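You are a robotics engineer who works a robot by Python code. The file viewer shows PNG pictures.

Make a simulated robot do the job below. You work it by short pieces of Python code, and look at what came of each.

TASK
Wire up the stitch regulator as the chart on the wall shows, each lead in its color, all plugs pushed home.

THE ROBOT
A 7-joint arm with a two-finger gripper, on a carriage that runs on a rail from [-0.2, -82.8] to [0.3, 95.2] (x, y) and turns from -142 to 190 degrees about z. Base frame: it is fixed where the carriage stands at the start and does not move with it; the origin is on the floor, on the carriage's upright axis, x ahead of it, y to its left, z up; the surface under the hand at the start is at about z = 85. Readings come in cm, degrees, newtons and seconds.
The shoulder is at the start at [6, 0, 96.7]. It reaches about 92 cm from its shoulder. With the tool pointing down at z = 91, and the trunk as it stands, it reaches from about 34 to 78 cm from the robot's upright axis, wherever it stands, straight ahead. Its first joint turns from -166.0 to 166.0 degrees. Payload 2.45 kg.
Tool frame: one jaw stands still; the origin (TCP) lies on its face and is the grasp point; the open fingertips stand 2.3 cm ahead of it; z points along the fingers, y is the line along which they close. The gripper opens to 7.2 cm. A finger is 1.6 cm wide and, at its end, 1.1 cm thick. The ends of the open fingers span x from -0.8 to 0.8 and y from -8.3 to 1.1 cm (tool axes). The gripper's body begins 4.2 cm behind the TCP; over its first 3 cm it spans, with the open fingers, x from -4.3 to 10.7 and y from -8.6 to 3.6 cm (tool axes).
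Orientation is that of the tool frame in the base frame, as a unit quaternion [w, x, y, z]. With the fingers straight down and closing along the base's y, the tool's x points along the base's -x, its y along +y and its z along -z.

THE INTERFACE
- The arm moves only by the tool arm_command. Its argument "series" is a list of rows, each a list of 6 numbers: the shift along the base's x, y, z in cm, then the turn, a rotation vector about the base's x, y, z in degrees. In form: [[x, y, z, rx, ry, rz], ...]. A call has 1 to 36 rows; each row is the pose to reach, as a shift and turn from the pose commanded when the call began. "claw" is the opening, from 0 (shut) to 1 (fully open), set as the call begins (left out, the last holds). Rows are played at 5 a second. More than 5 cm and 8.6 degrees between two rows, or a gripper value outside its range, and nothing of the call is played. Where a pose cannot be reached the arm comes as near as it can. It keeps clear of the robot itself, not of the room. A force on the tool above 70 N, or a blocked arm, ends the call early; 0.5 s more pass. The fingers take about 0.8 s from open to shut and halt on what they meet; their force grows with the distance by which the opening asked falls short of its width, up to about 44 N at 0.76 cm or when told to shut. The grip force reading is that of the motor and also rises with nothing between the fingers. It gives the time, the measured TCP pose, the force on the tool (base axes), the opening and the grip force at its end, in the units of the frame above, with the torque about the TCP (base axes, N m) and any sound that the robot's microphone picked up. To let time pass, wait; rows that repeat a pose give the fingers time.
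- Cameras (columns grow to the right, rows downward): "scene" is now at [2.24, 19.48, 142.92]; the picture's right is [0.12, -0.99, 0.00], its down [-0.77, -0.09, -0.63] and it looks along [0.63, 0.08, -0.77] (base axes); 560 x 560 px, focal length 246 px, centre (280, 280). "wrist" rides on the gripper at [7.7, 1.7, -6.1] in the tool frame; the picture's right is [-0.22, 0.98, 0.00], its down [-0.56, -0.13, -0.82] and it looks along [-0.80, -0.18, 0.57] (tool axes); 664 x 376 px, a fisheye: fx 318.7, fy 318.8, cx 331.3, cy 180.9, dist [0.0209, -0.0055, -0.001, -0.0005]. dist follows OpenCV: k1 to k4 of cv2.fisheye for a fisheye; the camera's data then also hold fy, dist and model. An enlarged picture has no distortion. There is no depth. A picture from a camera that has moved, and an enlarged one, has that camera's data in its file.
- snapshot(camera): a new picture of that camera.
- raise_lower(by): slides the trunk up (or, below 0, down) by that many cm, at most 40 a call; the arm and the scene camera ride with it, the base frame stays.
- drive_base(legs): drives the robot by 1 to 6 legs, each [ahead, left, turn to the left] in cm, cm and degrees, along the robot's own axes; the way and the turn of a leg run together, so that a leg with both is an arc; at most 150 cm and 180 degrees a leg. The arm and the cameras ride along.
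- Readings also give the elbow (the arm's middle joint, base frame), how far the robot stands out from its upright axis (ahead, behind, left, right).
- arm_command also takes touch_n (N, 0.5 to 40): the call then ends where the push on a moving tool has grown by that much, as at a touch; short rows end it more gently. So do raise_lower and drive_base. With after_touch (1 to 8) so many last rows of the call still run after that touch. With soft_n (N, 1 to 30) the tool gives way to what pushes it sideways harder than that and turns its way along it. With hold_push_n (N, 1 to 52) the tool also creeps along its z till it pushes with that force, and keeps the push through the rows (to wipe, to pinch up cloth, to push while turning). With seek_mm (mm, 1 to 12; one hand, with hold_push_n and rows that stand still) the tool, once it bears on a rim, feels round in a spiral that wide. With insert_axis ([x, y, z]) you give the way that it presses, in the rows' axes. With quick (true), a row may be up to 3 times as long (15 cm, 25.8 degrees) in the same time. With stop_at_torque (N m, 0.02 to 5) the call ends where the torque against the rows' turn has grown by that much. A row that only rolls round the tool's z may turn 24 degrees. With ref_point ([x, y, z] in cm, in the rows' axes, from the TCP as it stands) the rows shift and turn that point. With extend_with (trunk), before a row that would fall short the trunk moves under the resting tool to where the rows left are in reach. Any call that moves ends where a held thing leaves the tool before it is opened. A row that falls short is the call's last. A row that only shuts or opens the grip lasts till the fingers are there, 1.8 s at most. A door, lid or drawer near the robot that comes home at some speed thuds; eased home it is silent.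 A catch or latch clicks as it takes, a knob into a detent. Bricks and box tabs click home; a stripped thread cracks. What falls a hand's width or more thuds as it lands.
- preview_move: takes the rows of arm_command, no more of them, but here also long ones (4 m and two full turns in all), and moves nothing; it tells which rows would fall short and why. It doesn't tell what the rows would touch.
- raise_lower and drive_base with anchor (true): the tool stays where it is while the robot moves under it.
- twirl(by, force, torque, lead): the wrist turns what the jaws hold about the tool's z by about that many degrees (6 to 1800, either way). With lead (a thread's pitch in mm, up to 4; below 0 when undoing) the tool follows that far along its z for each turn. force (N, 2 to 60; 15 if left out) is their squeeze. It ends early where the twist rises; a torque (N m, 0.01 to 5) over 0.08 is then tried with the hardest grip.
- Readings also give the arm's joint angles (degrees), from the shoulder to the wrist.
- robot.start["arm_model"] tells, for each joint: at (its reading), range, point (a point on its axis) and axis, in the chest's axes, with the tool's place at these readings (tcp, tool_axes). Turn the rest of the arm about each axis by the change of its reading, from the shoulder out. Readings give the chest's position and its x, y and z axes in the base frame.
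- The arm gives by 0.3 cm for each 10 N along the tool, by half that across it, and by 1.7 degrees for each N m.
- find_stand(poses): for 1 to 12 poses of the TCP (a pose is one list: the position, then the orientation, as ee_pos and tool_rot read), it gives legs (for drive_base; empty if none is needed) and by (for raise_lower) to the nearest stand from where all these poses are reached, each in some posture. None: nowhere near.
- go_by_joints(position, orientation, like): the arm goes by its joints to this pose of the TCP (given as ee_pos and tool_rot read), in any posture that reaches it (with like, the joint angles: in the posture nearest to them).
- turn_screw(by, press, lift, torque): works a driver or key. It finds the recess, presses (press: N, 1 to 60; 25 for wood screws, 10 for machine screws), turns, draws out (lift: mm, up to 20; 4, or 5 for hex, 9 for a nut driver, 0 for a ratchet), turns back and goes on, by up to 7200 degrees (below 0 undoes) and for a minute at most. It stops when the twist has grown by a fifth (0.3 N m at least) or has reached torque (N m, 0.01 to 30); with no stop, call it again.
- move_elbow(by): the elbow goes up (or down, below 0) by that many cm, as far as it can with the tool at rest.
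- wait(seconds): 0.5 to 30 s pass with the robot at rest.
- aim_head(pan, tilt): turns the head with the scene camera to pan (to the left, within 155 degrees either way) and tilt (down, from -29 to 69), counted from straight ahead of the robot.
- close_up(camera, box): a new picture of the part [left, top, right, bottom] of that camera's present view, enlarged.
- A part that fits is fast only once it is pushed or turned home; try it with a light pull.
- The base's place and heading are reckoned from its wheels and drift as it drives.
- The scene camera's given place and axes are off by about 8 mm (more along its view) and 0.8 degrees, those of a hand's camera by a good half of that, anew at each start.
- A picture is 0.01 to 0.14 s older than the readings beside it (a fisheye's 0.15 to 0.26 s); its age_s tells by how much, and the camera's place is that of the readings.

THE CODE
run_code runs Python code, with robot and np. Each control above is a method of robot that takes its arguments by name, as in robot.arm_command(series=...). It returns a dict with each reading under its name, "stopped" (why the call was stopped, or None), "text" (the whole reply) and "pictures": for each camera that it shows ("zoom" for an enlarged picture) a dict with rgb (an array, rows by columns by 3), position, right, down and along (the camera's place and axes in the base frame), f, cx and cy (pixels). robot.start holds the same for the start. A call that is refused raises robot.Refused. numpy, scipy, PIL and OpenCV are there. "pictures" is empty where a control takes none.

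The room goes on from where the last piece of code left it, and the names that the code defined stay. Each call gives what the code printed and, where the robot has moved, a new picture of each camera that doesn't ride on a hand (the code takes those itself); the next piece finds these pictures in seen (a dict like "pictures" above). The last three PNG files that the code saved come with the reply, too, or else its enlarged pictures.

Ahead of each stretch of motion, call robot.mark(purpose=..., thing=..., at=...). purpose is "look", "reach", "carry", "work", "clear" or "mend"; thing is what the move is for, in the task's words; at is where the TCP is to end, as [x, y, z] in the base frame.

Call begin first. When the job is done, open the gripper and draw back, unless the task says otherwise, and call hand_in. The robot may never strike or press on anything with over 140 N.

Request:
begin()

```text
The code runs in /workdir/runs/start0.
clock: 0.0
ee_pos: [49.41, -9.48, 119.93]
tool_rot: [0.0, 0.001, 1.0, 0.0]
wrist_force: [0.2, 0.8, 0.0]
wrist_torque: [-0.06, 0.0, 0.04]
finger_gap: 7.18
grasp_force: 0.0
joint angles: [10.7, 11.6, -1.9, 80.9, -33.1, 105.9, -46.0]
elbow: [17.51, -2.03, 135.74]
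trunk travel left (down, up): [-45.0, 14.0]
robot x, y, heading: [0.03, 0.12, -0.2]
stands out: [56.0, 22.8, 116.3, 103.8]
chest position: [0.04, 0.01, 96.76]
chest axes: [[1.0, 0.0, 0.0], [0.0, 1.0, 0.0], [0.0, 0.0, 1.0]]
head pan, tilt: [7.0, 50.6]
at 0 s; pictures: scene
```

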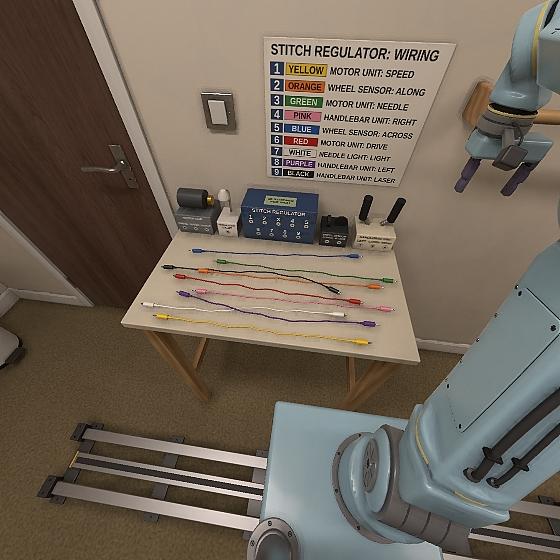

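```python
import numpy as np, cv2
from PIL import Image
print(robot.start.keys())
for k,v in robot.start.items():
    if k not in('pictures',): print(k, v)
r=robot.close_up(camera='scene', box=[255,30,465,195])
Image.fromarray(r['pictures']['zoom']['rgb']).save('chart.png')
r=robot.close_up(camera='scene', box=[165,170,285,260])
Image.fromarray(r['pictures']['zoom']['rgb']).save('b1.png')
r=robot.close_up(camera='scene', box=[290,170,410,260])
Image.fromarray(r['pictures']['zoom']['rgb']).save('b2.png')
print({k:v for k,v in r['pictures']['zoom'].items() if k!='rgb'}, r['pictures']['zoom']['rgb'].shape)
```

```text
dict_keys(['stopped', 'text', 'clock', 'ee_pos', 'tool_rot', 'wrist_force', 'wrist_torque', 'finger_gap', 'grasp_force', 'joint angles', 'elbow', 'trunk travel left (down, up)', 'robot x, y, heading', 'stands out', 'chest position', 'chest axes', 'head pan, tilt', 'pictures', 'arm_model'])
stopped None
text clock: 0.0
ee_pos: [49.41, -9.48, 119.93]
tool_rot: [0.0, 0.001, 1.0, 0.0]
wrist_force: [0.2, 0.8, 0.0]
wrist_torque: [-0.06, 0.0, 0.04]
finger_gap: 7.18
grasp_force: 0.0
joint angles: [10.7, 11.6, -1.9, 80.9, -33.1, 105.9, -46.0]
elbow: [17.51, -2.03, 135.74]
trunk travel left (down, up): [-45.0, 14.0]
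robot x, y, heading: [0.03, 0.12, -0.2]
stands out: [56.0, 22.8, 116.3, 103.8]
chest position: [0.04, 0.01, 96.76]
chest axes: [[1.0, 0.0, 0.0], [0.0, 1.0, 0.0], [0.0, 0.0, 1.0]]
head pan, tilt: [7.0, 50.6]
clock 0.0
ee_pos [49.41, -9.48, 119.93]
tool_rot [0.0, 0.001, 1.0, 0.0]
wrist_force [0.2, 0.8, 0.0]
wrist_torque [-0.06, 0.0, 0.04]
finger_gap 7.18
grasp_force 0.0
joint angles [10.7, 11.6, -1.9, 80.9, -33.1, 105.9, -46.0]
elbow [17.51, -2.03, 135.74]
trunk travel left (down, up) [-45.0, 14.0]
robot x, y, heading [0.03, 0.12, -0.2]
stands out [56.0, 22.8, 116.3, 103.8]
chest position [0.04, 0.01, 96.76]
chest axes [[1.0, 0.0, 0.0], [0.0, 1.0, 0.0], [0.0, 0.0, 1.0]]
head pan, tilt [7.0, 50.6]
arm_model {'at': [10.69, 11.64, -1.86, 80.91, -33.08, 105.86, -45.97], 'range': [[-164.0, 164.0], [-84.0, 118.0], [-147.0, 147.0], [2.0, 147.0], [-164.0, 164.0], [-164.0, 164.0], [-172.0, 172.0]], 'point': [[6.0, 0.0, -16.84], [6.0, 0.0, 0.0], [8.41, -0.45, 11.93], [17.71, -2.34, 38.98], [27.99, -4.59, 42.35], [49.49, -9.37, 41.37], [49.49, -9.37, 34.37]], 'axis': [[0.0, 0.0, -1.0], [0.1855, 0.9826, 0.0], [0.1983, -0.0374, 0.9794], [0.2166, 0.9762, -0.0065], [0.9752, -0.2167, -0.0444], [0.6238, 0.6015, -0.4991], [0.001, 0.0008, -1.0]], 'slides': [False, False, False, False, False, False, False], 'tcp': [49.5, -9.36, 23.21], 'tool_axes': [[-1.0, 0.0012, -0.001], [0.0012, 1.0, 0.0008], [0.001, 0.0008, -1.0]]}
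{'position': array([  2.24,  19.48, 142.92]), 'right': array([ 0.1224, -0.9925,  0.    ]), 'down': array([-0.7674, -0.0946, -0.6342]), 'along': array([ 0.6294,  0.0776, -0.7732]), 'f': 1146.7, 'cx': -46.7, 'cy': 583.3, 'age_s': 0.033} (560, 560, 3)
at 0 s; pictures: chart.png, b1.png, b2.png
```

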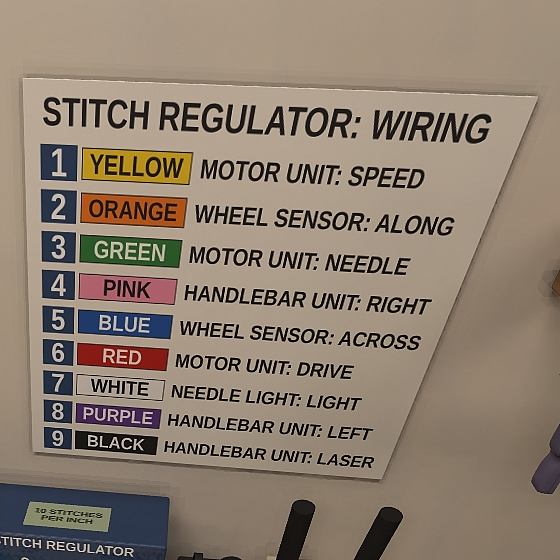

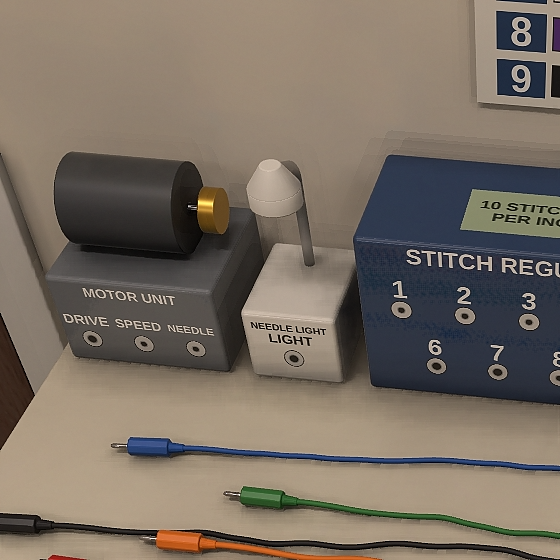

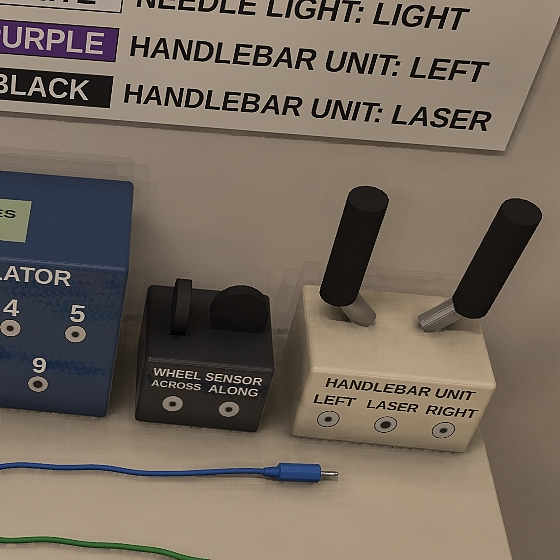

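```python
r=robot.close_up(camera='scene', box=[130,225,270,365]); Z1=r['pictures']['zoom']
Image.fromarray(Z1['rgb']).save('l1.png')
r=robot.close_up(camera='scene', box=[280,225,420,365]); Z2=r['pictures']['zoom']
Image.fromarray(Z2['rgb']).save('l2.png')
r=robot.snapshot(camera='wrist'); W0=r['pictures']['wrist']
Image.fromarray(W0['rgb']).save('w.png')
print({k:v for k,v in W0.items() if k!='rgb'})
```

```text
{'position': array([ 41.9 ,  -7.63, 126.1 ]), 'right': array([2.190e-01, 9.757e-01, 2.000e-04]), 'down': array([ 0.5593, -0.1258,  0.8193]), 'along': array([ 0.7995, -0.1793, -0.5733]), 'f': 318.7, 'cx': 331.3, 'cy': 180.9, 'fy': 318.8, 'dist': array([ 0.0209, -0.0055, -0.001 , -0.0005]), 'model': 'fisheye', 'age_s': 0.216}
at 0 s; pictures: l1.png, l2.png, w.png
```

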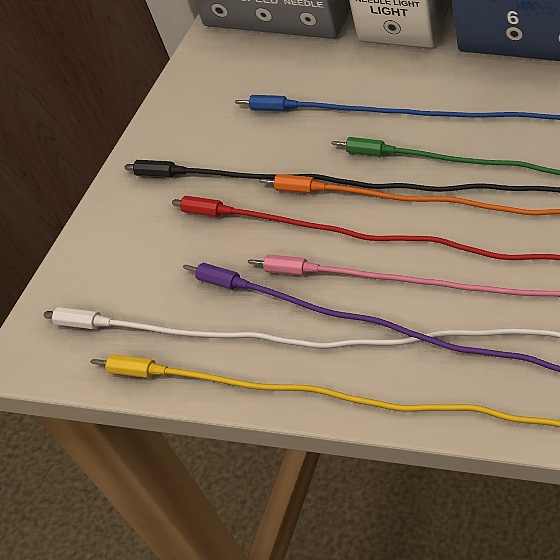

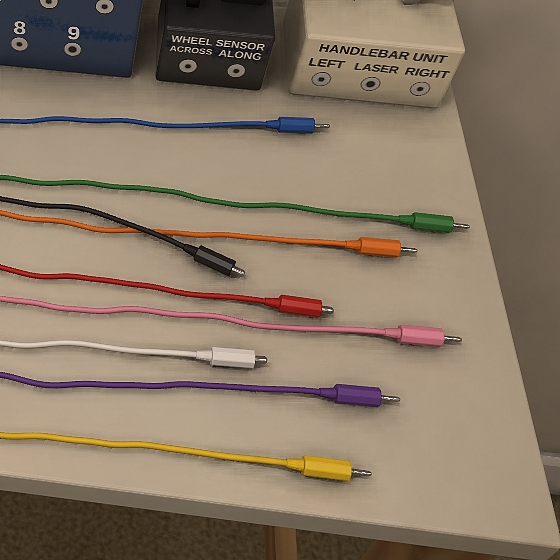

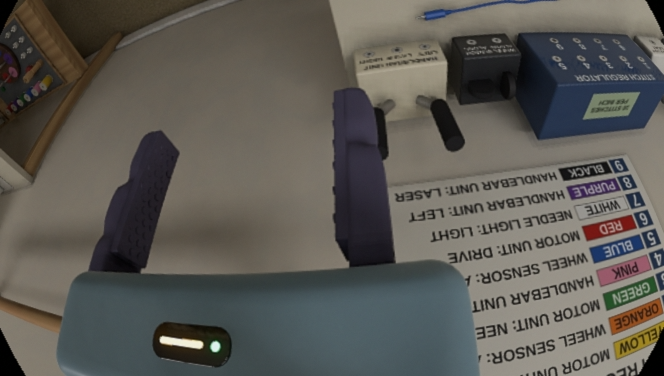

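```python
from scipy.spatial.transform import Rotation as Rot
np.set_printoptions(precision=2, suppress=True, linewidth=150)
def ray(P,u,v):
    if P.get('model')=='fisheye':
        x=(u-P['cx'])/P['f']; y=(v-P['cy'])/P['fy']
        td=np.hypot(x,y); k=P['dist']; t=td
        for _ in range(20):
            t=td/(1+k[0]*t**2+k[1]*t**4+k[2]*t**6+k[3]*t**8)
        s=np.sin(t)/max(td,1e-9)
        d=x*s*np.array(P['right'])+y*s*np.array(P['down'])+np.cos(t)*np.array(P['along'])
    else:
        d=(u-P['cx'])/P['f']*np.array(P['right'])+(v-P['cy'])/P['f']*np.array(P['down'])+np.array(P['along'])
    return np.array(P['position'],float), d/np.linalg.norm(d)
def proj(P,X):
    d=np.array(X,float)-np.array(P['position'])
    x,y,z=d@np.array(P['right']),d@np.array(P['down']),d@np.array(P['along'])
    if P.get('model')=='fisheye':
        r=np.hypot(x,y); t=np.arctan2(r,z); k=P['dist']
        td=t*(1+k[0]*t**2+k[1]*t**4+k[2]*t**6+k[3]*t**8)
        return np.array([P['cx']+P['f']*td*x/r,P['cy']+P['fy']*td*y/r])
    return np.array([P['cx']+P['f']*x/z,P['cy']+P['f']*y/z])
def onplane(P,u,v,val,ax=2):
    o,d=ray(P,u,v); return o+d*(val-o[ax])/d[ax]
def tri(obs):
    A=np.zeros((3,3));b=np.zeros(3);rs=[]
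    for P,u,v in obs:
        o,d=ray(P,u,v);M=np.eye(3)-np.outer(d,d);A+=M;b+=M@o;rs.append((o,M))
    X=np.linalg.solve(A,b)
    return X,[float(np.linalg.norm(M@(X-o))) for o,M in rs]
S0=robot.start['pictures']['scene']
for n,p in dict(fl=(122,323),fr=(419,362),br=(394,250),bl=(178,232)).items(): print(n,onplane(S0,*p,85))
B1=robot.close_up(camera='scene', box=[165,170,285,260])['pictures']['zoom']
B2=robot.close_up(camera='scene', box=[290,170,410,260])['pictures']['zoom']
for n,p in dict(m_l=(72,357),m_r=(229,372),l_l=(256,375),l_r=(342,382),r_l=(372,387)).items(): print(n,onplane(B1,*p,85))
for n,p in dict(r_r=(108,416),w_l=(137,421),w_r=(259,431),h_l=(289,435),h_r=(466,452)).items(): print(n,onplane(B2,*p,85))
L={'blue':((236,102),(250,102),(286,103)),'green':((332,144),(346,145),(384,148)),'black':((125,166),(135,167),(174,169)),'orange':((261,181),(274,182),(312,185)),'red':((172,202),(182,204),(221,208)),'pink':((248,263),(264,264),(305,267)),'purple':((183,268),(197,271),(237,280)),'white':((44,315),(54,316),(97,320)),'yellow':((91,362),(107,364),(151,369))}
Rr={'blue':((330,126),(314,125),(279,124)),'green':((470,226),(453,224),(414,221)),'black':((245,273),(233,268),(197,253)),'orange':((418,251),(401,249),(361,246)),'red':((333,310),(321,308),(281,304)),'pink':((462,340),(444,338),(400,334)),'purple':((400,400),(381,398),(335,394)),'white':((268,360),(254,359),(212,356)),'yellow':((372,474),(351,471),(304,466))}
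for c in L:
    print(c,'L',[onplane(Z1,*p,85.6)[:2] for p in L[c]],'R',[onplane(Z2,*p,85.6)[:2] for p in Rr[c]])
r=robot.close_up(camera='wrist', box=[400,0,664,150]); WZ=r['pictures']['zoom']
Image.fromarray(WZ['rgb']).save('wz.png'); print(WZ['rgb'].shape,{k:v for k,v in WZ.items() if k!='rgb'})
```

```text
fl [29.52 65.29 85.  ]
fr [ 28.27 -10.83  85.  ]
br [ 67.16 -11.43  85.  ]
bl [67.23 64.8  85.  ]
m_l [67.6  64.03 85.  ]
m_r [67.36 51.37 85.  ]
l_l [67.28 49.21 85.  ]
l_r [67.29 42.47 85.  ]
r_l [67.01 40.08 85.  ]
r_r [66.73 15.86 85.  ]
w_l [66.45 13.72 85.  ]
w_r [66.46  4.82 85.  ]
h_l [66.3   2.66 85.  ]
h_r [66.06 -9.9  85.  ]
blue L [array([57.84, 57.02]), array([57.99, 55.86]), array([58.24, 52.83])] R [array([62.08, -0.36]), array([62.04,  0.94]), array([61.8 ,  3.77])]
green L [array([54.11, 47.62]), array([54.14, 46.47]), array([54.19, 43.35])] R [array([52.64, -9.85]), array([52.68, -8.61]), array([52.62, -5.74])]
black L [array([49.78, 63.14]), array([49.78, 62.31]), array([49.95, 59.18])] R [array([46.15,  7.06]), array([46.5 ,  7.91]), array([47.56, 10.5 ])]
orange L [array([49.57, 51.94]), array([49.59, 50.9 ]), array([49.65, 47.87])] R [array([49.74, -5.63]), array([49.77, -4.41]), array([49.7 , -1.52])]
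red L [array([46.66, 57.98]), array([46.56, 57.14]), array([46.54, 54.04])] R [array([43.65,  1.05]), array([43.72,  1.87]), array([43.72,  4.64])]
pink L [array([41.74, 50.17]), array([41.8 , 48.99]), array([41.9 , 45.94])] R [array([42.22, -7.51]), array([42.23, -6.31]), array([42.19, -3.35])]
purple L [array([40.73, 54.7 ]), array([40.59, 53.58]), array([40.18, 50.43])] R [array([36.96, -2.67]), array([36.96, -1.45]), array([36.89,  1.52])]
white L [array([35.62, 62.75]), array([35.63, 62.01]), array([35.68, 58.88])] R [array([38.98,  5.77]), array([38.94,  6.71]), array([38.83,  9.52])]
yellow L [array([32.41, 57.78]), array([32.39, 56.64]), array([32.38, 53.55])] R [array([31.44, -0.25]), array([31.49,  1.03]), array([31.47,  3.92])]
(664, 664, 3) {'position': array([ 41.9 ,  -7.63, 126.1 ]), 'right': array([0.22, 0.98, 0.  ]), 'down': array([ 0.56, -0.13,  0.82]), 'along': array([ 0.8 , -0.18, -0.57]), 'f': 324.6, 'cx': -32.2, 'cy': 695.9, 'age_s': 0.216}
at 0 s; pictures: wz.png
```

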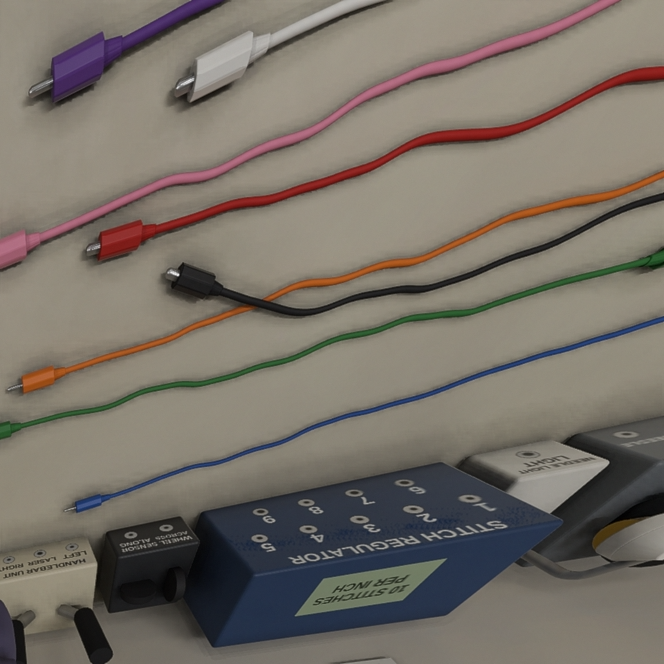

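```python
def cu(cam,box,name=None):
    P=robot.close_up(camera=cam, box=[float(b) for b in box])['pictures']['zoom']
    if name: Image.fromarray(P['rgb']).save(name)
    return P
G0=cu('scene',[445,95,555,205],'g.png')
WF=cu('wrist',[300,70,420,190],'wf.png')
PP=cu('scene',[325,280,385,340],'pp.png')
for P in (G0,WF,PP): print(P['rgb'].shape,P['f'],P['cx'],P['cy'],P['along'])
```

```text
(560, 560, 3) 1250.9 -840.0 941.8 [ 0.63  0.08 -0.77]
(664, 664, 3) 1658.8 170.3 615.7 [ 0.8  -0.18 -0.57]
(560, 560, 3) 2293.4 -420.0 0.0 [ 0.63  0.08 -0.77]
at 0 s; pictures: g.png, wf.png, pp.png
```

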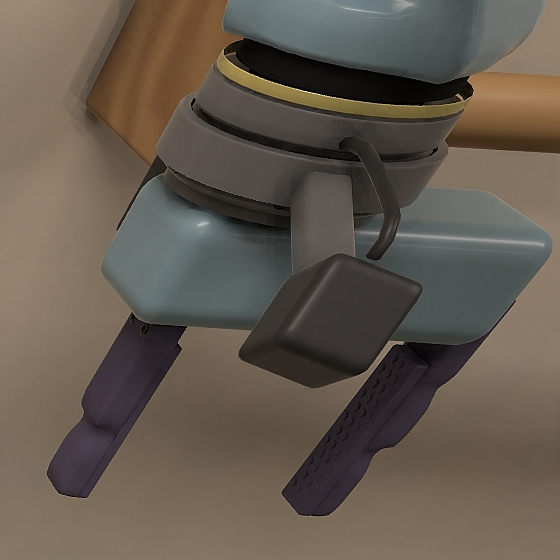

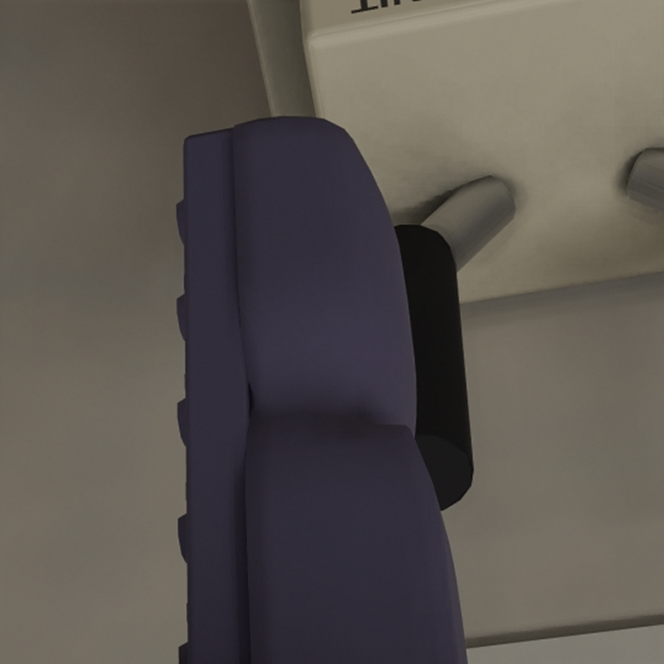

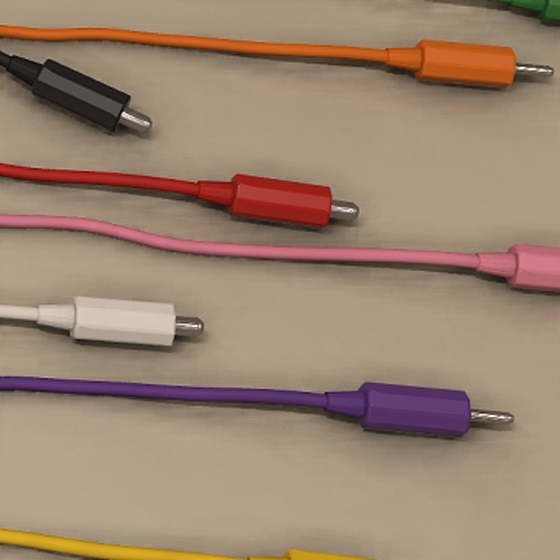

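```python
def Rq(q): return Rot.from_quat([q[1],q[2],q[3],q[0]])
def toq(R):
    q=R.as_quat(); return [float(q[3]),float(q[0]),float(q[1]),float(q[2])]
p0=np.array(robot.start['ee_pos']);R0=Rq(robot.start['tool_rot'])
T=lambda v: p0+R0.apply(v)
im=cv2.resize(G0['rgb'],None,fx=2,fy=2,interpolation=cv2.INTER_CUBIC)
def box(im,P,xs,ys,zs,col,sc=2,T=T):
    import itertools
    C={k:proj(P,T([xs[k[0]],ys[k[1]],zs[k[2]]]))*sc for k in itertools.product((0,1),repeat=3)}
    for a in C:
        for b in C:
            if a<b and sum(x!=y for x,y in zip(a,b))==1: cv2.line(im,tuple(int(t) for t in C[a]),tuple(int(t) for t in C[b]),col,1)
box(im,G0,(-.8,.8),(0,1.1),(-4.2,2.3),(255,255,0))
box(im,G0,(-.8,.8),(-8.3,-7.2),(-4.2,2.3),(255,255,0))
box(im,G0,(-2.2,2.2),(-8.6,1.6),(-7.2,-4.2),(0,255,0))
cv2.circle(im,tuple(int(t) for t in proj(G0,T([7.7,1.7,-6.1]))*2),4,(255,0,0),-1)
Image.fromarray(im).save('g2.png')
sock_s={'1':(B1,401,310),'2':(B1,464,316),'3':(B1,529,322),'6':(B1,436,366),'7':(B1,498,372),'LIGHT':(B1,294,358),'NEEDLE':(B1,196,348),'4':(B2,10,328),'5':(B2,76,334),'9':(B2,38,384),'ACROSS':(B2,172,403),'ALONG':(B2,228,409),'LEFT':(B2,328,419),'LASER':(B2,385,424),'RIGHT':(B2,443,430),'SPEED':(B1,144,344),'DRIVE':(B1,93,339)}
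sock_w={'1':(470,499),'2':(413,509),'3':(360,519),'4':(309,529),'5':(260,538),'6':(404,483),'7':(355,493),'9':(261,512),'LIGHT':(528,454),'NEEDLE':(625,434),'ACROSS':(166,528),'ALONG':(131,535),'LEFT':(72,548),'LASER':(40,553),'RIGHT':(9,559)}
for k in sock_s:
    print(k,onplane(*sock_s[k],66.7,0), tri([sock_s[k],(WZ,*sock_w[k])]) if k in sock_w else '')
for n,a,b in [('purple tip',(Z2,400,400),(WZ,29,95)),('white tip',(Z2,268,360),(WZ,175,94)),('blue tip',(Z2,330,126),(WZ,66,510)),('orange tip',(Z2,418,251),(WZ,7,390)),('red tip',(Z2,333,310),(WZ,84,252))]:
    print(n,tri([a,b]))
```

```text
1 [66.7  37.06 92.66] (array([67.42, 37.25, 92.03]), [0.0629825910015029, 0.06298259100152832])
2 [66.7  32.57 92.56] (array([67.4 , 32.7 , 91.95]), [0.06160494799418259, 0.06160494799417284])
3 [66.7  27.97 92.48] (array([67.26, 28.04, 92.05]), [0.0020879255137520513, 0.002087925513755625])
6 [66.7  34.89 87.83] (array([67.48, 35.07, 87.11]), [0.046677313194314535, 0.046677313194300574])
7 [66.7  30.29 87.74] (array([67.33, 30.4 , 87.24]), [0.034971495816854596, 0.03497149581685443])
LIGHT [66.7  45.65 87.49] (array([67.47, 45.95, 86.61]), [0.1786427671805524, 0.17864276718054115])
NEEDLE [66.7  53.14 87.69] (array([67.55, 53.58, 86.59]), [0.29404596676304884, 0.2940459667630596])
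4 [66.7  23.44 92.39] (array([67.24, 23.5 , 92.05]), [0.06545334347630104, 0.06545334347627155])
5 [66.7  18.84 92.32] (array([67.14, 18.88, 92.09]), [0.10401354369989887, 0.10401354369989667])
9 [66.7  21.21 87.55] (array([67.31, 21.28, 87.17]), [0.12149186146188919, 0.12149186146188631])
ACROSS [66.7  11.41 86.79] (array([67.38, 11.42, 86.39]), [0.16649752417110097, 0.16649752417107763])
ALONG [66.7   7.36 86.65] (array([67.36,  7.38, 86.33]), [0.22178373845478933, 0.221783738454791])
LEFT [66.7   0.2  86.48] (array([67.53,  0.21, 86.13]), [0.3467154271280431, 0.3467154271280566])
LASER [66.7  -3.84 86.45] (array([67.38, -3.84, 86.16]), [0.2881454557204335, 0.2881454557204422])
RIGHT [66.7  -7.94 86.34] (array([67.41, -7.94, 86.03]), [0.319776880830557, 0.31977688083056555])
SPEED [66.7  57.18 87.67] 
DRIVE [66.7  61.14 87.75] 
purple tip (array([37.89, -3.03, 84.25]), [0.1943706730202335, 0.19437067302023686])
white tip (array([39.83,  5.66, 84.51]), [0.20318757079590946, 0.20318757079591143])
blue tip (array([63.17, -0.44, 84.91]), [0.32944316165650234, 0.32944316165650295])
orange tip (array([51.04, -6.05, 84.25]), [0.24635354936219636, 0.24635354936220363])
red tip (array([44.62,  0.72, 84.36]), [0.09912198795860885, 0.09912198795860735])
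at 0 s; pictures: g2.png
```

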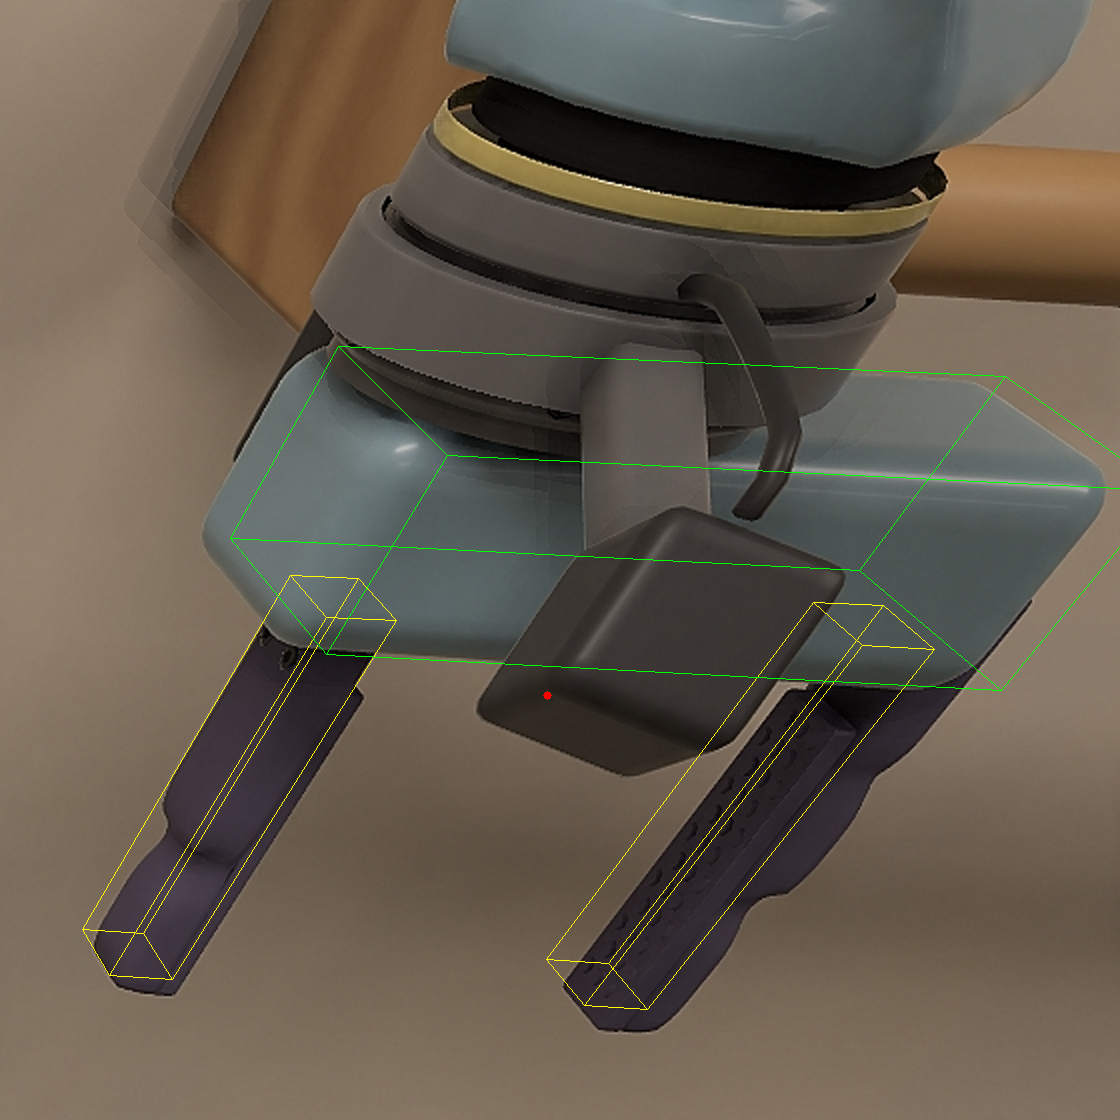

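```python
RD=Rot.from_matrix(np.diag([-1.,1,-1]))
def ori(psi,th,roll=0): return Rot.from_euler('z',psi,degrees=True)*Rot.from_euler('x',roll,degrees=True)*Rot.from_euler('y',-th,degrees=True)*RD
poses=[[64.2,62,88.3]+toq(ori(0,30)),[64.2,-7.3,88.3]+toq(ori(0,30)),[64.2,28,94]+toq(ori(0,30)),
       [58,53,86.5]+toq(ori(90,30)),[63.5,4,86.5]+toq(ori(-90,30)),[32,54,86.5]+toq(ori(90,30)),[32.5,4,86.5]+toq(ori(-90,30)),[53.5,-6,86.5]+toq(ori(-90,30)),[50,60,86.5]+toq(ori(90,30)),[39.5,10,86.5]+toq(ori(-90,30))]
r=robot.find_stand(poses=poses); print(r['text'])
AM=robot.start['arm_model']
def fk(q):
    M=np.eye(4); pts=[]
    for i in range(7):
        a=np.array(AM['axis'][i]);a/=np.linalg.norm(a);p=np.array(AM['point'][i])
        pts.append(M[:3,:3]@p+M[:3,3])
        Rm=Rot.from_rotvec(a*np.radians(q[i]-AM['at'][i])).as_matrix()
        A=np.eye(4);A[:3,:3]=Rm;A[:3,3]=p-Rm@p;M=M@A
    return M[:3,:3]@np.array(AM['tcp'])+M[:3,3], Rot.from_matrix(M[:3,:3]@np.array(AM['tool_axes']).T), pts
from scipy.optimize import least_squares
def ik(p,R,q0,chest):
    lo,hi=np.array(AM['range']).T
    def f(q):
        pp,RR,_=fk(q); return np.r_[pp+chest-p,(RR*R.inv()).as_rotvec()*30,(q-q0)*0.002]
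    s=least_squares(f,np.clip(q0,lo+.1,hi-.1),bounds=(lo,hi)); return s.x,np.linalg.norm(s.fun[:6])
for P in poses:
    q,e=ik(np.array(P[:3]),Rq(P[3:]),np.array(AM['at']),np.array([0,27,96.76])); print(P[:3],q.round(0),round(e,2))
# keep sharp pictures from this first stand for later triangulation
PRE=[cu('scene',b) for b in ([165,170,258,263],[235,170,328,263],[312,180,405,273])]
WPRE=[cu('wrist',b) for b in ([340,0,480,140],[500,0,664,164])]
```

```text
legs: [[0.09, 29.71, 0.0]]
by: 0.0
[64.2, 62, 88.3] [-47.  49. -21.  81. -13.  31.  33.] 0.0
[64.2, -7.3, 88.3] [ 47.  49.  20.  82.  -3.  31. -48.] 0.0
[64.2, 28, 94] [ -3.  30.  -3. 105.  -1.  17.  -6.] 0.0
[58, 53, 86.5] [ 11.  52.  46.  96. -21.  38. -72.] 0.0
[63.5, 4, 86.5] [-12.  57. -46.  85.  -0.  48.  54.] 0.0
[32, 54, 86.5] [  5.  32.  48. 142. -21.  -3. -32.] 0.0
[32.5, 4, 86.5] [-15.  32. -52. 145.  38.  -2.  24.] 0.0
[53.5, -6, 86.5] [ -5.  52. -50.  99.  15.  32.  37.] 0.0
[50, 60, 86.5] [  3.  47.  46. 106. -22.  25. -54.] 0.0
[39.5, 10, 86.5] [-35.  43. -63. 137.  37.  16.  29.] 0.0
at 0 s; pictures: scene, 017_zoom.png, 018_zoom.png, 019_zoom.png
```

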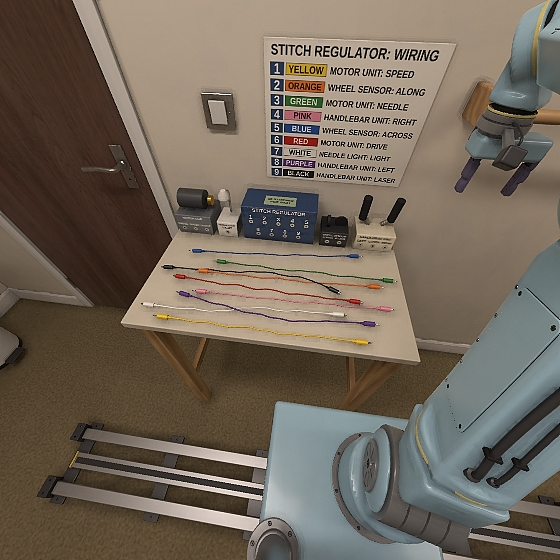

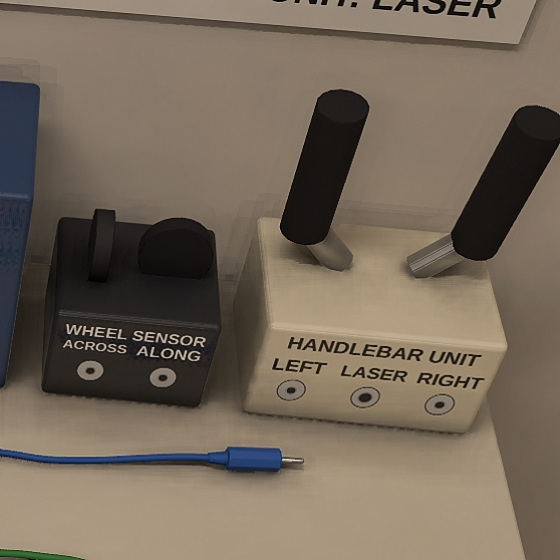

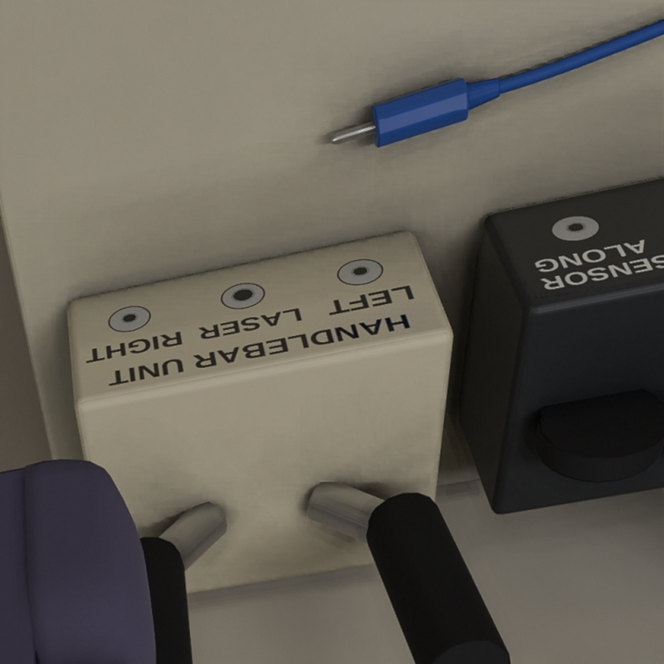

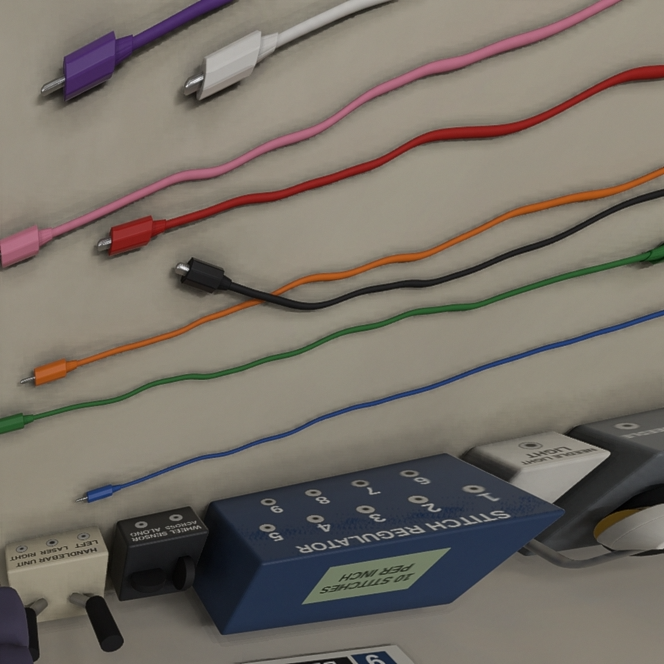

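```python
PREL=[cu('scene',b) for b in ([135,240,228,333],[310,245,403,338],[310,290,403,383])]
robot.mark(purpose='reach', thing='blue lead', at=[49.5,19.8,119.9])
r=robot.drive_base(legs=[[0.09,29.3,0]]); print(r['text'])
S1=robot.snapshot(camera='scene')['pictures']['scene']
W1=robot.snapshot(camera='wrist')['pictures']['wrist']; Image.fromarray(W1['rgb']).save('w.png')
st1=r
print(S1['position'],S1['along'])
```

```text
clock: 1.9
ee_pos: [49.64, 19.95, 119.97]
tool_rot: [0.001, 0.003, 1.0, -0.002]
wrist_force: [0.2, 0.7, 0.2]
wrist_torque: [-0.04, -0.02, -0.02]
finger_gap: 7.18
grasp_force: 0.2
joint angles: [10.7, 11.6, -1.9, 80.9, -33.1, 105.8, -45.9]
elbow: [17.78, 26.87, 135.88]
trunk travel left (down, up): [-45.0, 14.0]
robot x, y, heading: [-0.01, 29.43, -0.1]
stands out: [56.0, 22.8, 86.9, 133.1]
chest position: [0.03, 29.39, 96.73]
chest axes: [[1.0, -0.0038, 0.0], [0.0038, 1.0, -0.0009], [0.0, 0.0009, 1.0]]
head pan, tilt: [7.1, 50.6]
[  2.36  48.92 142.9 ] [ 0.63  0.07 -0.77]
at 2 s; pictures: scene, w.png
```

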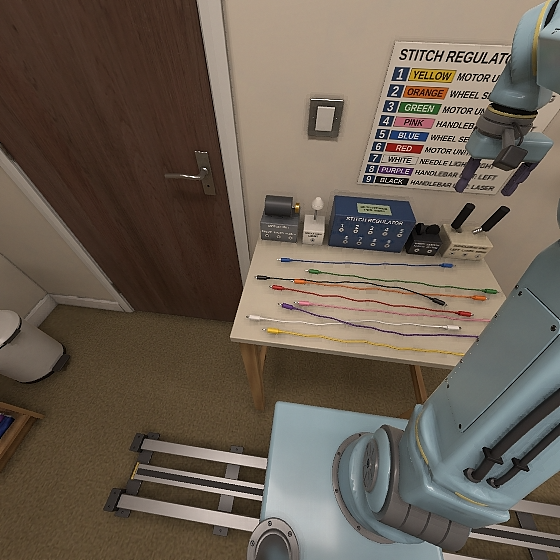

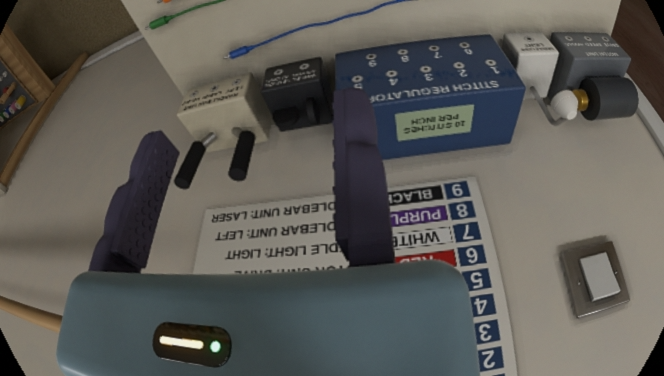

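```python
SOCK={'1':[67.4,37.2,92.0],'2':[67.4,32.7,92.0],'3':[67.3,28.1,92.0],'4':[67.3,23.5,92.0],'5':[67.2,18.9,92.0],'6':[67.4,35.0,87.2],'7':[67.3,30.4,87.2],'8':[67.3,25.8,87.2],'9':[67.3,21.3,87.2],
'DRIVE':[67.6,61.8,86.6],'SPEED':[67.6,57.7,86.6],'NEEDLE':[67.6,53.6,86.6],'LIGHT':[67.5,45.95,86.6],'ACROSS':[67.4,11.4,86.4],'ALONG':[67.4,7.4,86.3],'LEFT':[67.4,0.2,86.2],'LASER':[67.4,-3.85,86.2],'RIGHT':[67.4,-7.9,86.1]}
SOCK={k:np.array(v) for k,v in SOCK.items()}
def projN(P,X):
    d=np.asarray(X,float)-np.array(P['position'])
    x,y,z=d@np.array(P['right']),d@np.array(P['down']),d@np.array(P['along'])
    if P.get('model')=='fisheye':
        r=np.hypot(x,y)+1e-12; t=np.arctan2(r,z); k=P['dist']
        td=t*(1+k[0]*t**2+k[1]*t**4+k[2]*t**6+k[3]*t**8)
        return np.stack([P['cx']+P['f']*td*x/r,P['cy']+P['fy']*td*y/r],-1)
    z=np.where(z<0.01,0.01,z)
    return np.stack([P['cx']+P['f']*x/z,P['cy']+P['f']*y/z],-1)
def rectify(P,c,e1,e2,w,h,res):
    a=np.arange(-w,w+1e-9,res);b=np.arange(-h,h+1e-9,res)
    X=np.array(c)+a[None,:,None]*np.array(e1)+b[:,None,None]*np.array(e2)
    uv=(projN(P,X)-0.5).astype(np.float32)
    return cv2.remap(P['rgb'],uv[...,0],uv[...,1],cv2.INTER_LINEAR),X
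def find_sock(P,c,search=1.2,big=False):
    res=0.025
    im,X=rectify(P,c,[0,-1,0],[0,0,-1],search+0.65,search+0.65,res)
    g=im.astype(np.float32).mean(2)
    n=int(round(0.62/res)); yy,xx=np.mgrid[-n:n+1,-n:n+1]*res; rr=np.hypot(xx,yy)
    t=np.clip((rr-(0.33 if big else 0.23))/0.08+.5,0,1).astype(np.float32); m=(rr<0.62).astype(np.float32)
    t0=(t-(t*m).sum()/m.sum())*m
    num=cv2.matchTemplate(g,t0,cv2.TM_CCORR); s1=cv2.matchTemplate(g,m,cv2.TM_CCORR); s2=cv2.matchTemplate(g*g,m,cv2.TM_CCORR)
    sc=num/np.sqrt(np.maximum(s2-s1*s1/m.sum(),0)+m.sum()*9)/np.sqrt((t0**2).sum())
    i,j=np.unravel_index(sc.argmax(),sc.shape); di=dj=0
    if 0<i<sc.shape[0]-1 and 0<j<sc.shape[1]-1:
        di=.5*(sc[i-1,j]-sc[i+1,j])/(sc[i-1,j]-2*sc[i,j]+sc[i+1,j]); dj=.5*(sc[i,j-1]-sc[i,j+1])/(sc[i,j-1]-2*sc[i,j]+sc[i,j+1])
    Xc=X[i+n,j+n]+np.array([0,-dj*res,-di*res])
    im=im.copy(); cv2.drawMarker(im,(j+n,i+n),(255,0,0),cv2.MARKER_CROSS,8,1)
    return projN(P,Xc),float(sc.max()),im
BIG={'6','7','9','DRIVE','LIGHT','LASER'}
def meta(P): return {k:v for k,v in P.items() if k!='rgb'}
def cu_at(cam,Pfull,X,half,name=None):
    u,v=projN(Pfull,X); H,W=Pfull['rgb'].shape[:2]
    l=np.clip(u-half,0,W-2*half);t=np.clip(v-half,0,H-2*half)
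    return cu(cam,[l,t,l+2*half,t+2*half],name)
def inview(P,X,m=5):
    u,v=projN(P,X);H,W=P['rgb'].shape[:2]; return m<u<W-m and m<v<H-m and (np.array(X)-P['position'])@P['along']>0
OBS=[]  # (view id, camera, name, picture data, u, v)
def tile(ims,n=9,s=120):
    ims=[cv2.resize(i,(s,s)) for i in ims]
    while len(ims)%n: ims.append(np.zeros((s,s,3),np.uint8))
    return np.vstack([np.hstack(ims[i:i+n]) for i in range(0,len(ims),n)])
ims=[]
def add(view,cam,k,P,thr=0.75,search=1.2):
    uv,s,im=find_sock(P,SOCK[k],search,k in BIG)
    cv2.putText(im,f'{view} {k} {s:.2f}',(2,14),0,0.42,(255,255,0),1); ims.append(im)
    if s>thr: OBS.append((view,cam,k,meta(P),*uv))
for k in SOCK:
    for P in PRE:
        if inview(P,SOCK[k],30): add('s0','scene',k,P);break
for k in SOCK:
    add('s1','scene',k,cu_at('scene',S1,SOCK[k],46))
for k in SOCK:
    if inview(W1,SOCK[k]): add('w1','wrist',k,cu_at('wrist',W1,SOCK[k],40))
for k in SOCK:
    for P in WPRE:
        if inview(P,SOCK[k],12): add('w0','wrist',k,P);break
Image.fromarray(tile(ims)).save('t.png'); print(len(OBS))
```

```text
69
at 2 s; pictures: t.png
```

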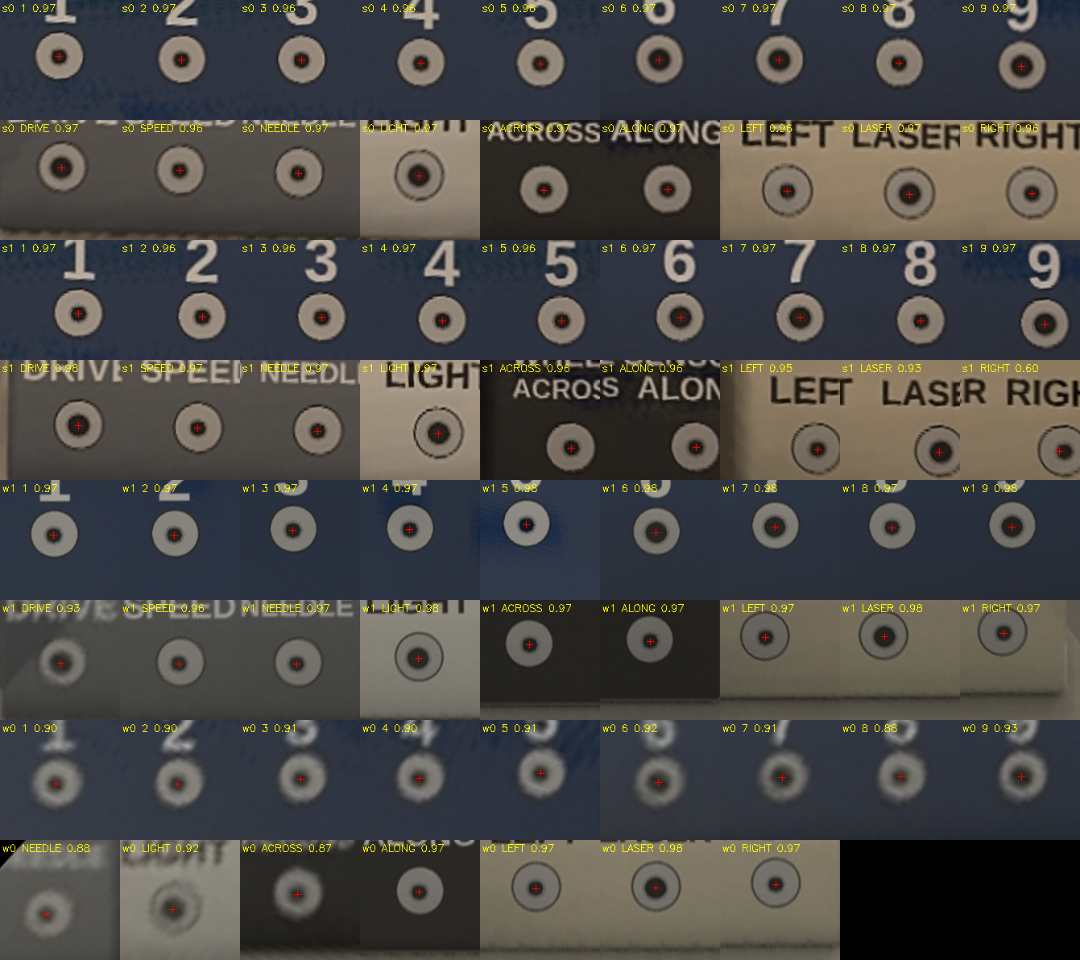

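```python
def corr(P,c,v=None):
    Rc=np.array([P['right'],P['down'],P['along']]).T
    U,_,Vt=np.linalg.svd(Rc);Rc=U@Vt
    pos=np.array(P['position'])+Rc@c[3:6]; Rc=Rc@Rot.from_rotvec(np.radians(c[:3])).as_matrix()
    if v is not None:
        pos=pos+v[3:6]; Rc=Rot.from_rotvec(np.radians(v[:3])).as_matrix()@Rc
    Q=dict(P);Q.update(position=pos,right=Rc[:,0],down=Rc[:,1],along=Rc[:,2]);return Q
NAMES=list(SOCK)
ROWS=[['1','2','3','4','5'],['6','7','8','9'],['DRIVE','SPEED','NEEDLE'],['ACROSS','ALONG'],['LEFT','LASER','RIGHT']]
CAL={'wrist':np.zeros(6),'scene':np.zeros(6)};VOFF={}
def bundle(verbose=True):
    views=sorted({o[0] for o in OBS})
    grp={}
    for o in OBS: grp.setdefault((o[0],o[1]),[]).append(o)
    pk={}
    for key,os_ in grp.items():
        pk[key]=(os_[0][3],np.array([NAMES.index(o[2]) for o in os_]),
                 np.array([(lambda d:[d@np.array(o[3]['right']),d@np.array(o[3]['down']),d@np.array(o[3]['along'])])(ray(o[3],o[4],o[5])[1]) for o in os_]))
    n=len(NAMES)
    x0=np.r_[CAL['wrist'],CAL['scene'],np.zeros(3),np.concatenate([SOCK[k] for k in NAMES]),np.concatenate([VOFF.get(v,np.zeros(6)) for v in views])]
    def f(x,det=False):
        c={'wrist':x[:6],'scene':x[6:12]};b=x[12:15];S=x[15:15+3*n].reshape(n,3);V=x[15+3*n:].reshape(-1,6);out=[];D={}
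        for (v,cam),(P,idx,d) in pk.items():
            Q=corr(P,c[cam],V[views.index(v)]);X=S[idx]
            if v in('s0','w0'): X=Rot.from_euler('z',b[2],degrees=True).apply(X)+[b[0],b[1],0]
            E=(X-Q['position'])@np.array([Q['right'],Q['down'],Q['along']]).T
            dist=np.linalg.norm(E,axis=1,keepdims=True)
            e=(E-d/np.linalg.norm(d,axis=1,keepdims=True)*dist);D[(v,cam)]=np.linalg.norm(e,axis=1)
            out.append((e/(0.012+0.0002*dist)).ravel())
        out+=[x[:3]/.4,x[3:6]/.35,x[6:9]/.7,x[9:12]/.7,b/[.2,.5,.25],(V[:,:3]/.15).ravel(),(V[:,3:]/.08).ravel()]
        for row in ROWS:
            I=[NAMES.index(k) for k in row];out.append((S[I,2]-S[I,2].mean())/.03)
            if len(I)>2: out.append((np.diff(S[I],2,axis=0)/.02).ravel())
        out.append([(S[:5,0].mean()-S[5:9,0].mean())/.02])
        I=[NAMES.index(k) for k in('SPEED','LIGHT','ACROSS','LASER')];out.append((S[I,2]-S[I,2].mean())/.1)
        return D if det else np.concatenate(out)
    s=least_squares(f,x0,loss='soft_l1',f_scale=2.5);x=s.x
    CAL['wrist']=x[:6];CAL['scene']=x[6:12]
    for i,k in enumerate(NAMES): SOCK[k]=x[15+3*i:18+3*i]
    for i,v in enumerate(views): VOFF[v]=x[15+3*n+6*i:21+3*n+6*i]
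    if verbose:
        sd=np.sqrt(np.diag(np.linalg.inv(s.jac.T@s.jac)))
        print('wrist',x[:6],sd[:6],'\nscene',x[6:12],sd[6:12],'\nbase',x[12:15])
        for i,k in enumerate(NAMES): print(k,SOCK[k],sd[15+3*i:18+3*i])
        for key,e in f(x,True).items(): print(key,len(e),round(e.mean(),3),round(e.max(),3),VOFF[key[0]])
bundle()
```

```text
wrist [ 0.1   0.02  0.05 -0.14  0.09 -0.1 ] [0.24 0.24 0.22 0.33 0.32 0.34] 
scene [ 0.23  0.32 -0.87 -0.52  0.1   0.64] [0.32 0.22 0.25 0.48 0.45 0.51] 
base [-0.02  0.01 -0.06]
1 [67.38 37.35 92.03] [0.55 0.39 0.58]
2 [67.38 32.8  92.03] [0.54 0.38 0.58]
3 [67.39 28.25 92.03] [0.54 0.37 0.58]
4 [67.4  23.7  92.03] [0.54 0.37 0.58]
5 [67.41 19.14 92.03] [0.54 0.38 0.58]
6 [67.38 35.08 87.26] [0.55 0.39 0.63]
7 [67.39 30.52 87.25] [0.54 0.37 0.63]
8 [67.39 25.97 87.25] [0.54 0.37 0.63]
9 [67.39 21.41 87.25] [0.54 0.37 0.63]
DRIVE [67.4  61.64 86.62] [0.59 0.57 0.64]
SPEED [67.39 57.59 86.63] [0.58 0.54 0.64]
NEEDLE [67.37 53.54 86.64] [0.58 0.5  0.64]
LIGHT [67.37 45.95 86.65] [0.56 0.44 0.64]
ACROSS [67.41 11.52 86.63] [0.54 0.41 0.64]
ALONG [67.42  7.46 86.62] [0.55 0.43 0.64]
LEFT [67.43  0.35 86.61] [0.55 0.48 0.64]
LASER [67.44 -3.7  86.61] [0.56 0.52 0.64]
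RIGHT [67.45 -7.77 86.6 ] [0.56 0.56 0.64]
('s0', 'scene') 18 0.006 0.012 [-0.07 -0.03 -0.08 -0.   -0.06  0.  ]
('s1', 'scene') 17 0.009 0.041 [ 0.04  0.01  0.1   0.01  0.06 -0.01]
('w1', 'wrist') 18 0.006 0.01 [ 0.02  0.08  0.04 -0.01 -0.06 -0.01]
('w0', 'wrist') 16 0.007 0.019 [-0.01 -0.06 -0.04  0.01  0.06  0.01]
at 2 s; pictures: none, as the robot has not moved
```

```python
def C(P,cam,view=None): return corr(P,CAL[cam],VOFF.get(view))
SA=cu('scene',[255,185,375,305]);SB=cu('scene',[375,190,505,320])
def grid(im,X,ax1,ax2,step=1,lab=2):
    im=im.copy();a=X[0,:,ax1];b=X[:,0,ax2]
    for t in np.arange(np.ceil(a.min()/step)*step,a.max(),step):
        j=int(np.abs(a-t).argmin());cv2.line(im,(j,0),(j,6),(255,255,0),1)
        if round(t/step)%lab==0: cv2.putText(im,f'{t:g}',(j-8,18),0,0.35,(255,255,0),1)
    for t in np.arange(np.ceil(b.min()/step)*step,b.max(),step):
        i=int(np.abs(b-t).argmin());cv2.line(im,(0,i),(6,i),(255,255,0),1)
        if round(t/step)%lab==0: cv2.putText(im,f'{t:g}',(8,i+4),0,0.35,(255,255,0),1)
    return im
a,X=rectify(C(SA,'scene','s1'),[67.4,47,92],[0,-1,0],[0,0,-1],20,10,0.04);a=grid(a,X,1,2)
b,X=rectify(C(SB,'scene','s1'),[67.4,8,92],[0,-1,0],[0,0,-1],20,10,0.04);b=grid(b,X,1,2)
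Image.fromarray(np.vstack([a,b])).save('face.png')
PB=cu('scene',[250,235,343,328])
WB=cu_at('wrist',W1,[63,1.5,84.7],40)
ims=[]
for P,c in [(C(PREL[0],'scene','s0'),[59,55,84.7]),(C(PB,'scene','s1'),[59,55,84.7]),(C(WPRE[0],'wrist','w0'),[63,2,84.7]),(C(WB,'wrist','w1'),[63,2,84.7])]:
    a,X=rectify(P,c,[0,-1,0],[-1,0,0],5,2.5,0.02);ims.append(grid(a,X,1,0,1,1))
Image.fromarray(np.vstack([np.hstack(ims[:2]),np.hstack(ims[2:])])).save('pl.png')
```

```text
at 2 s; pictures: face.png, pl.png
```

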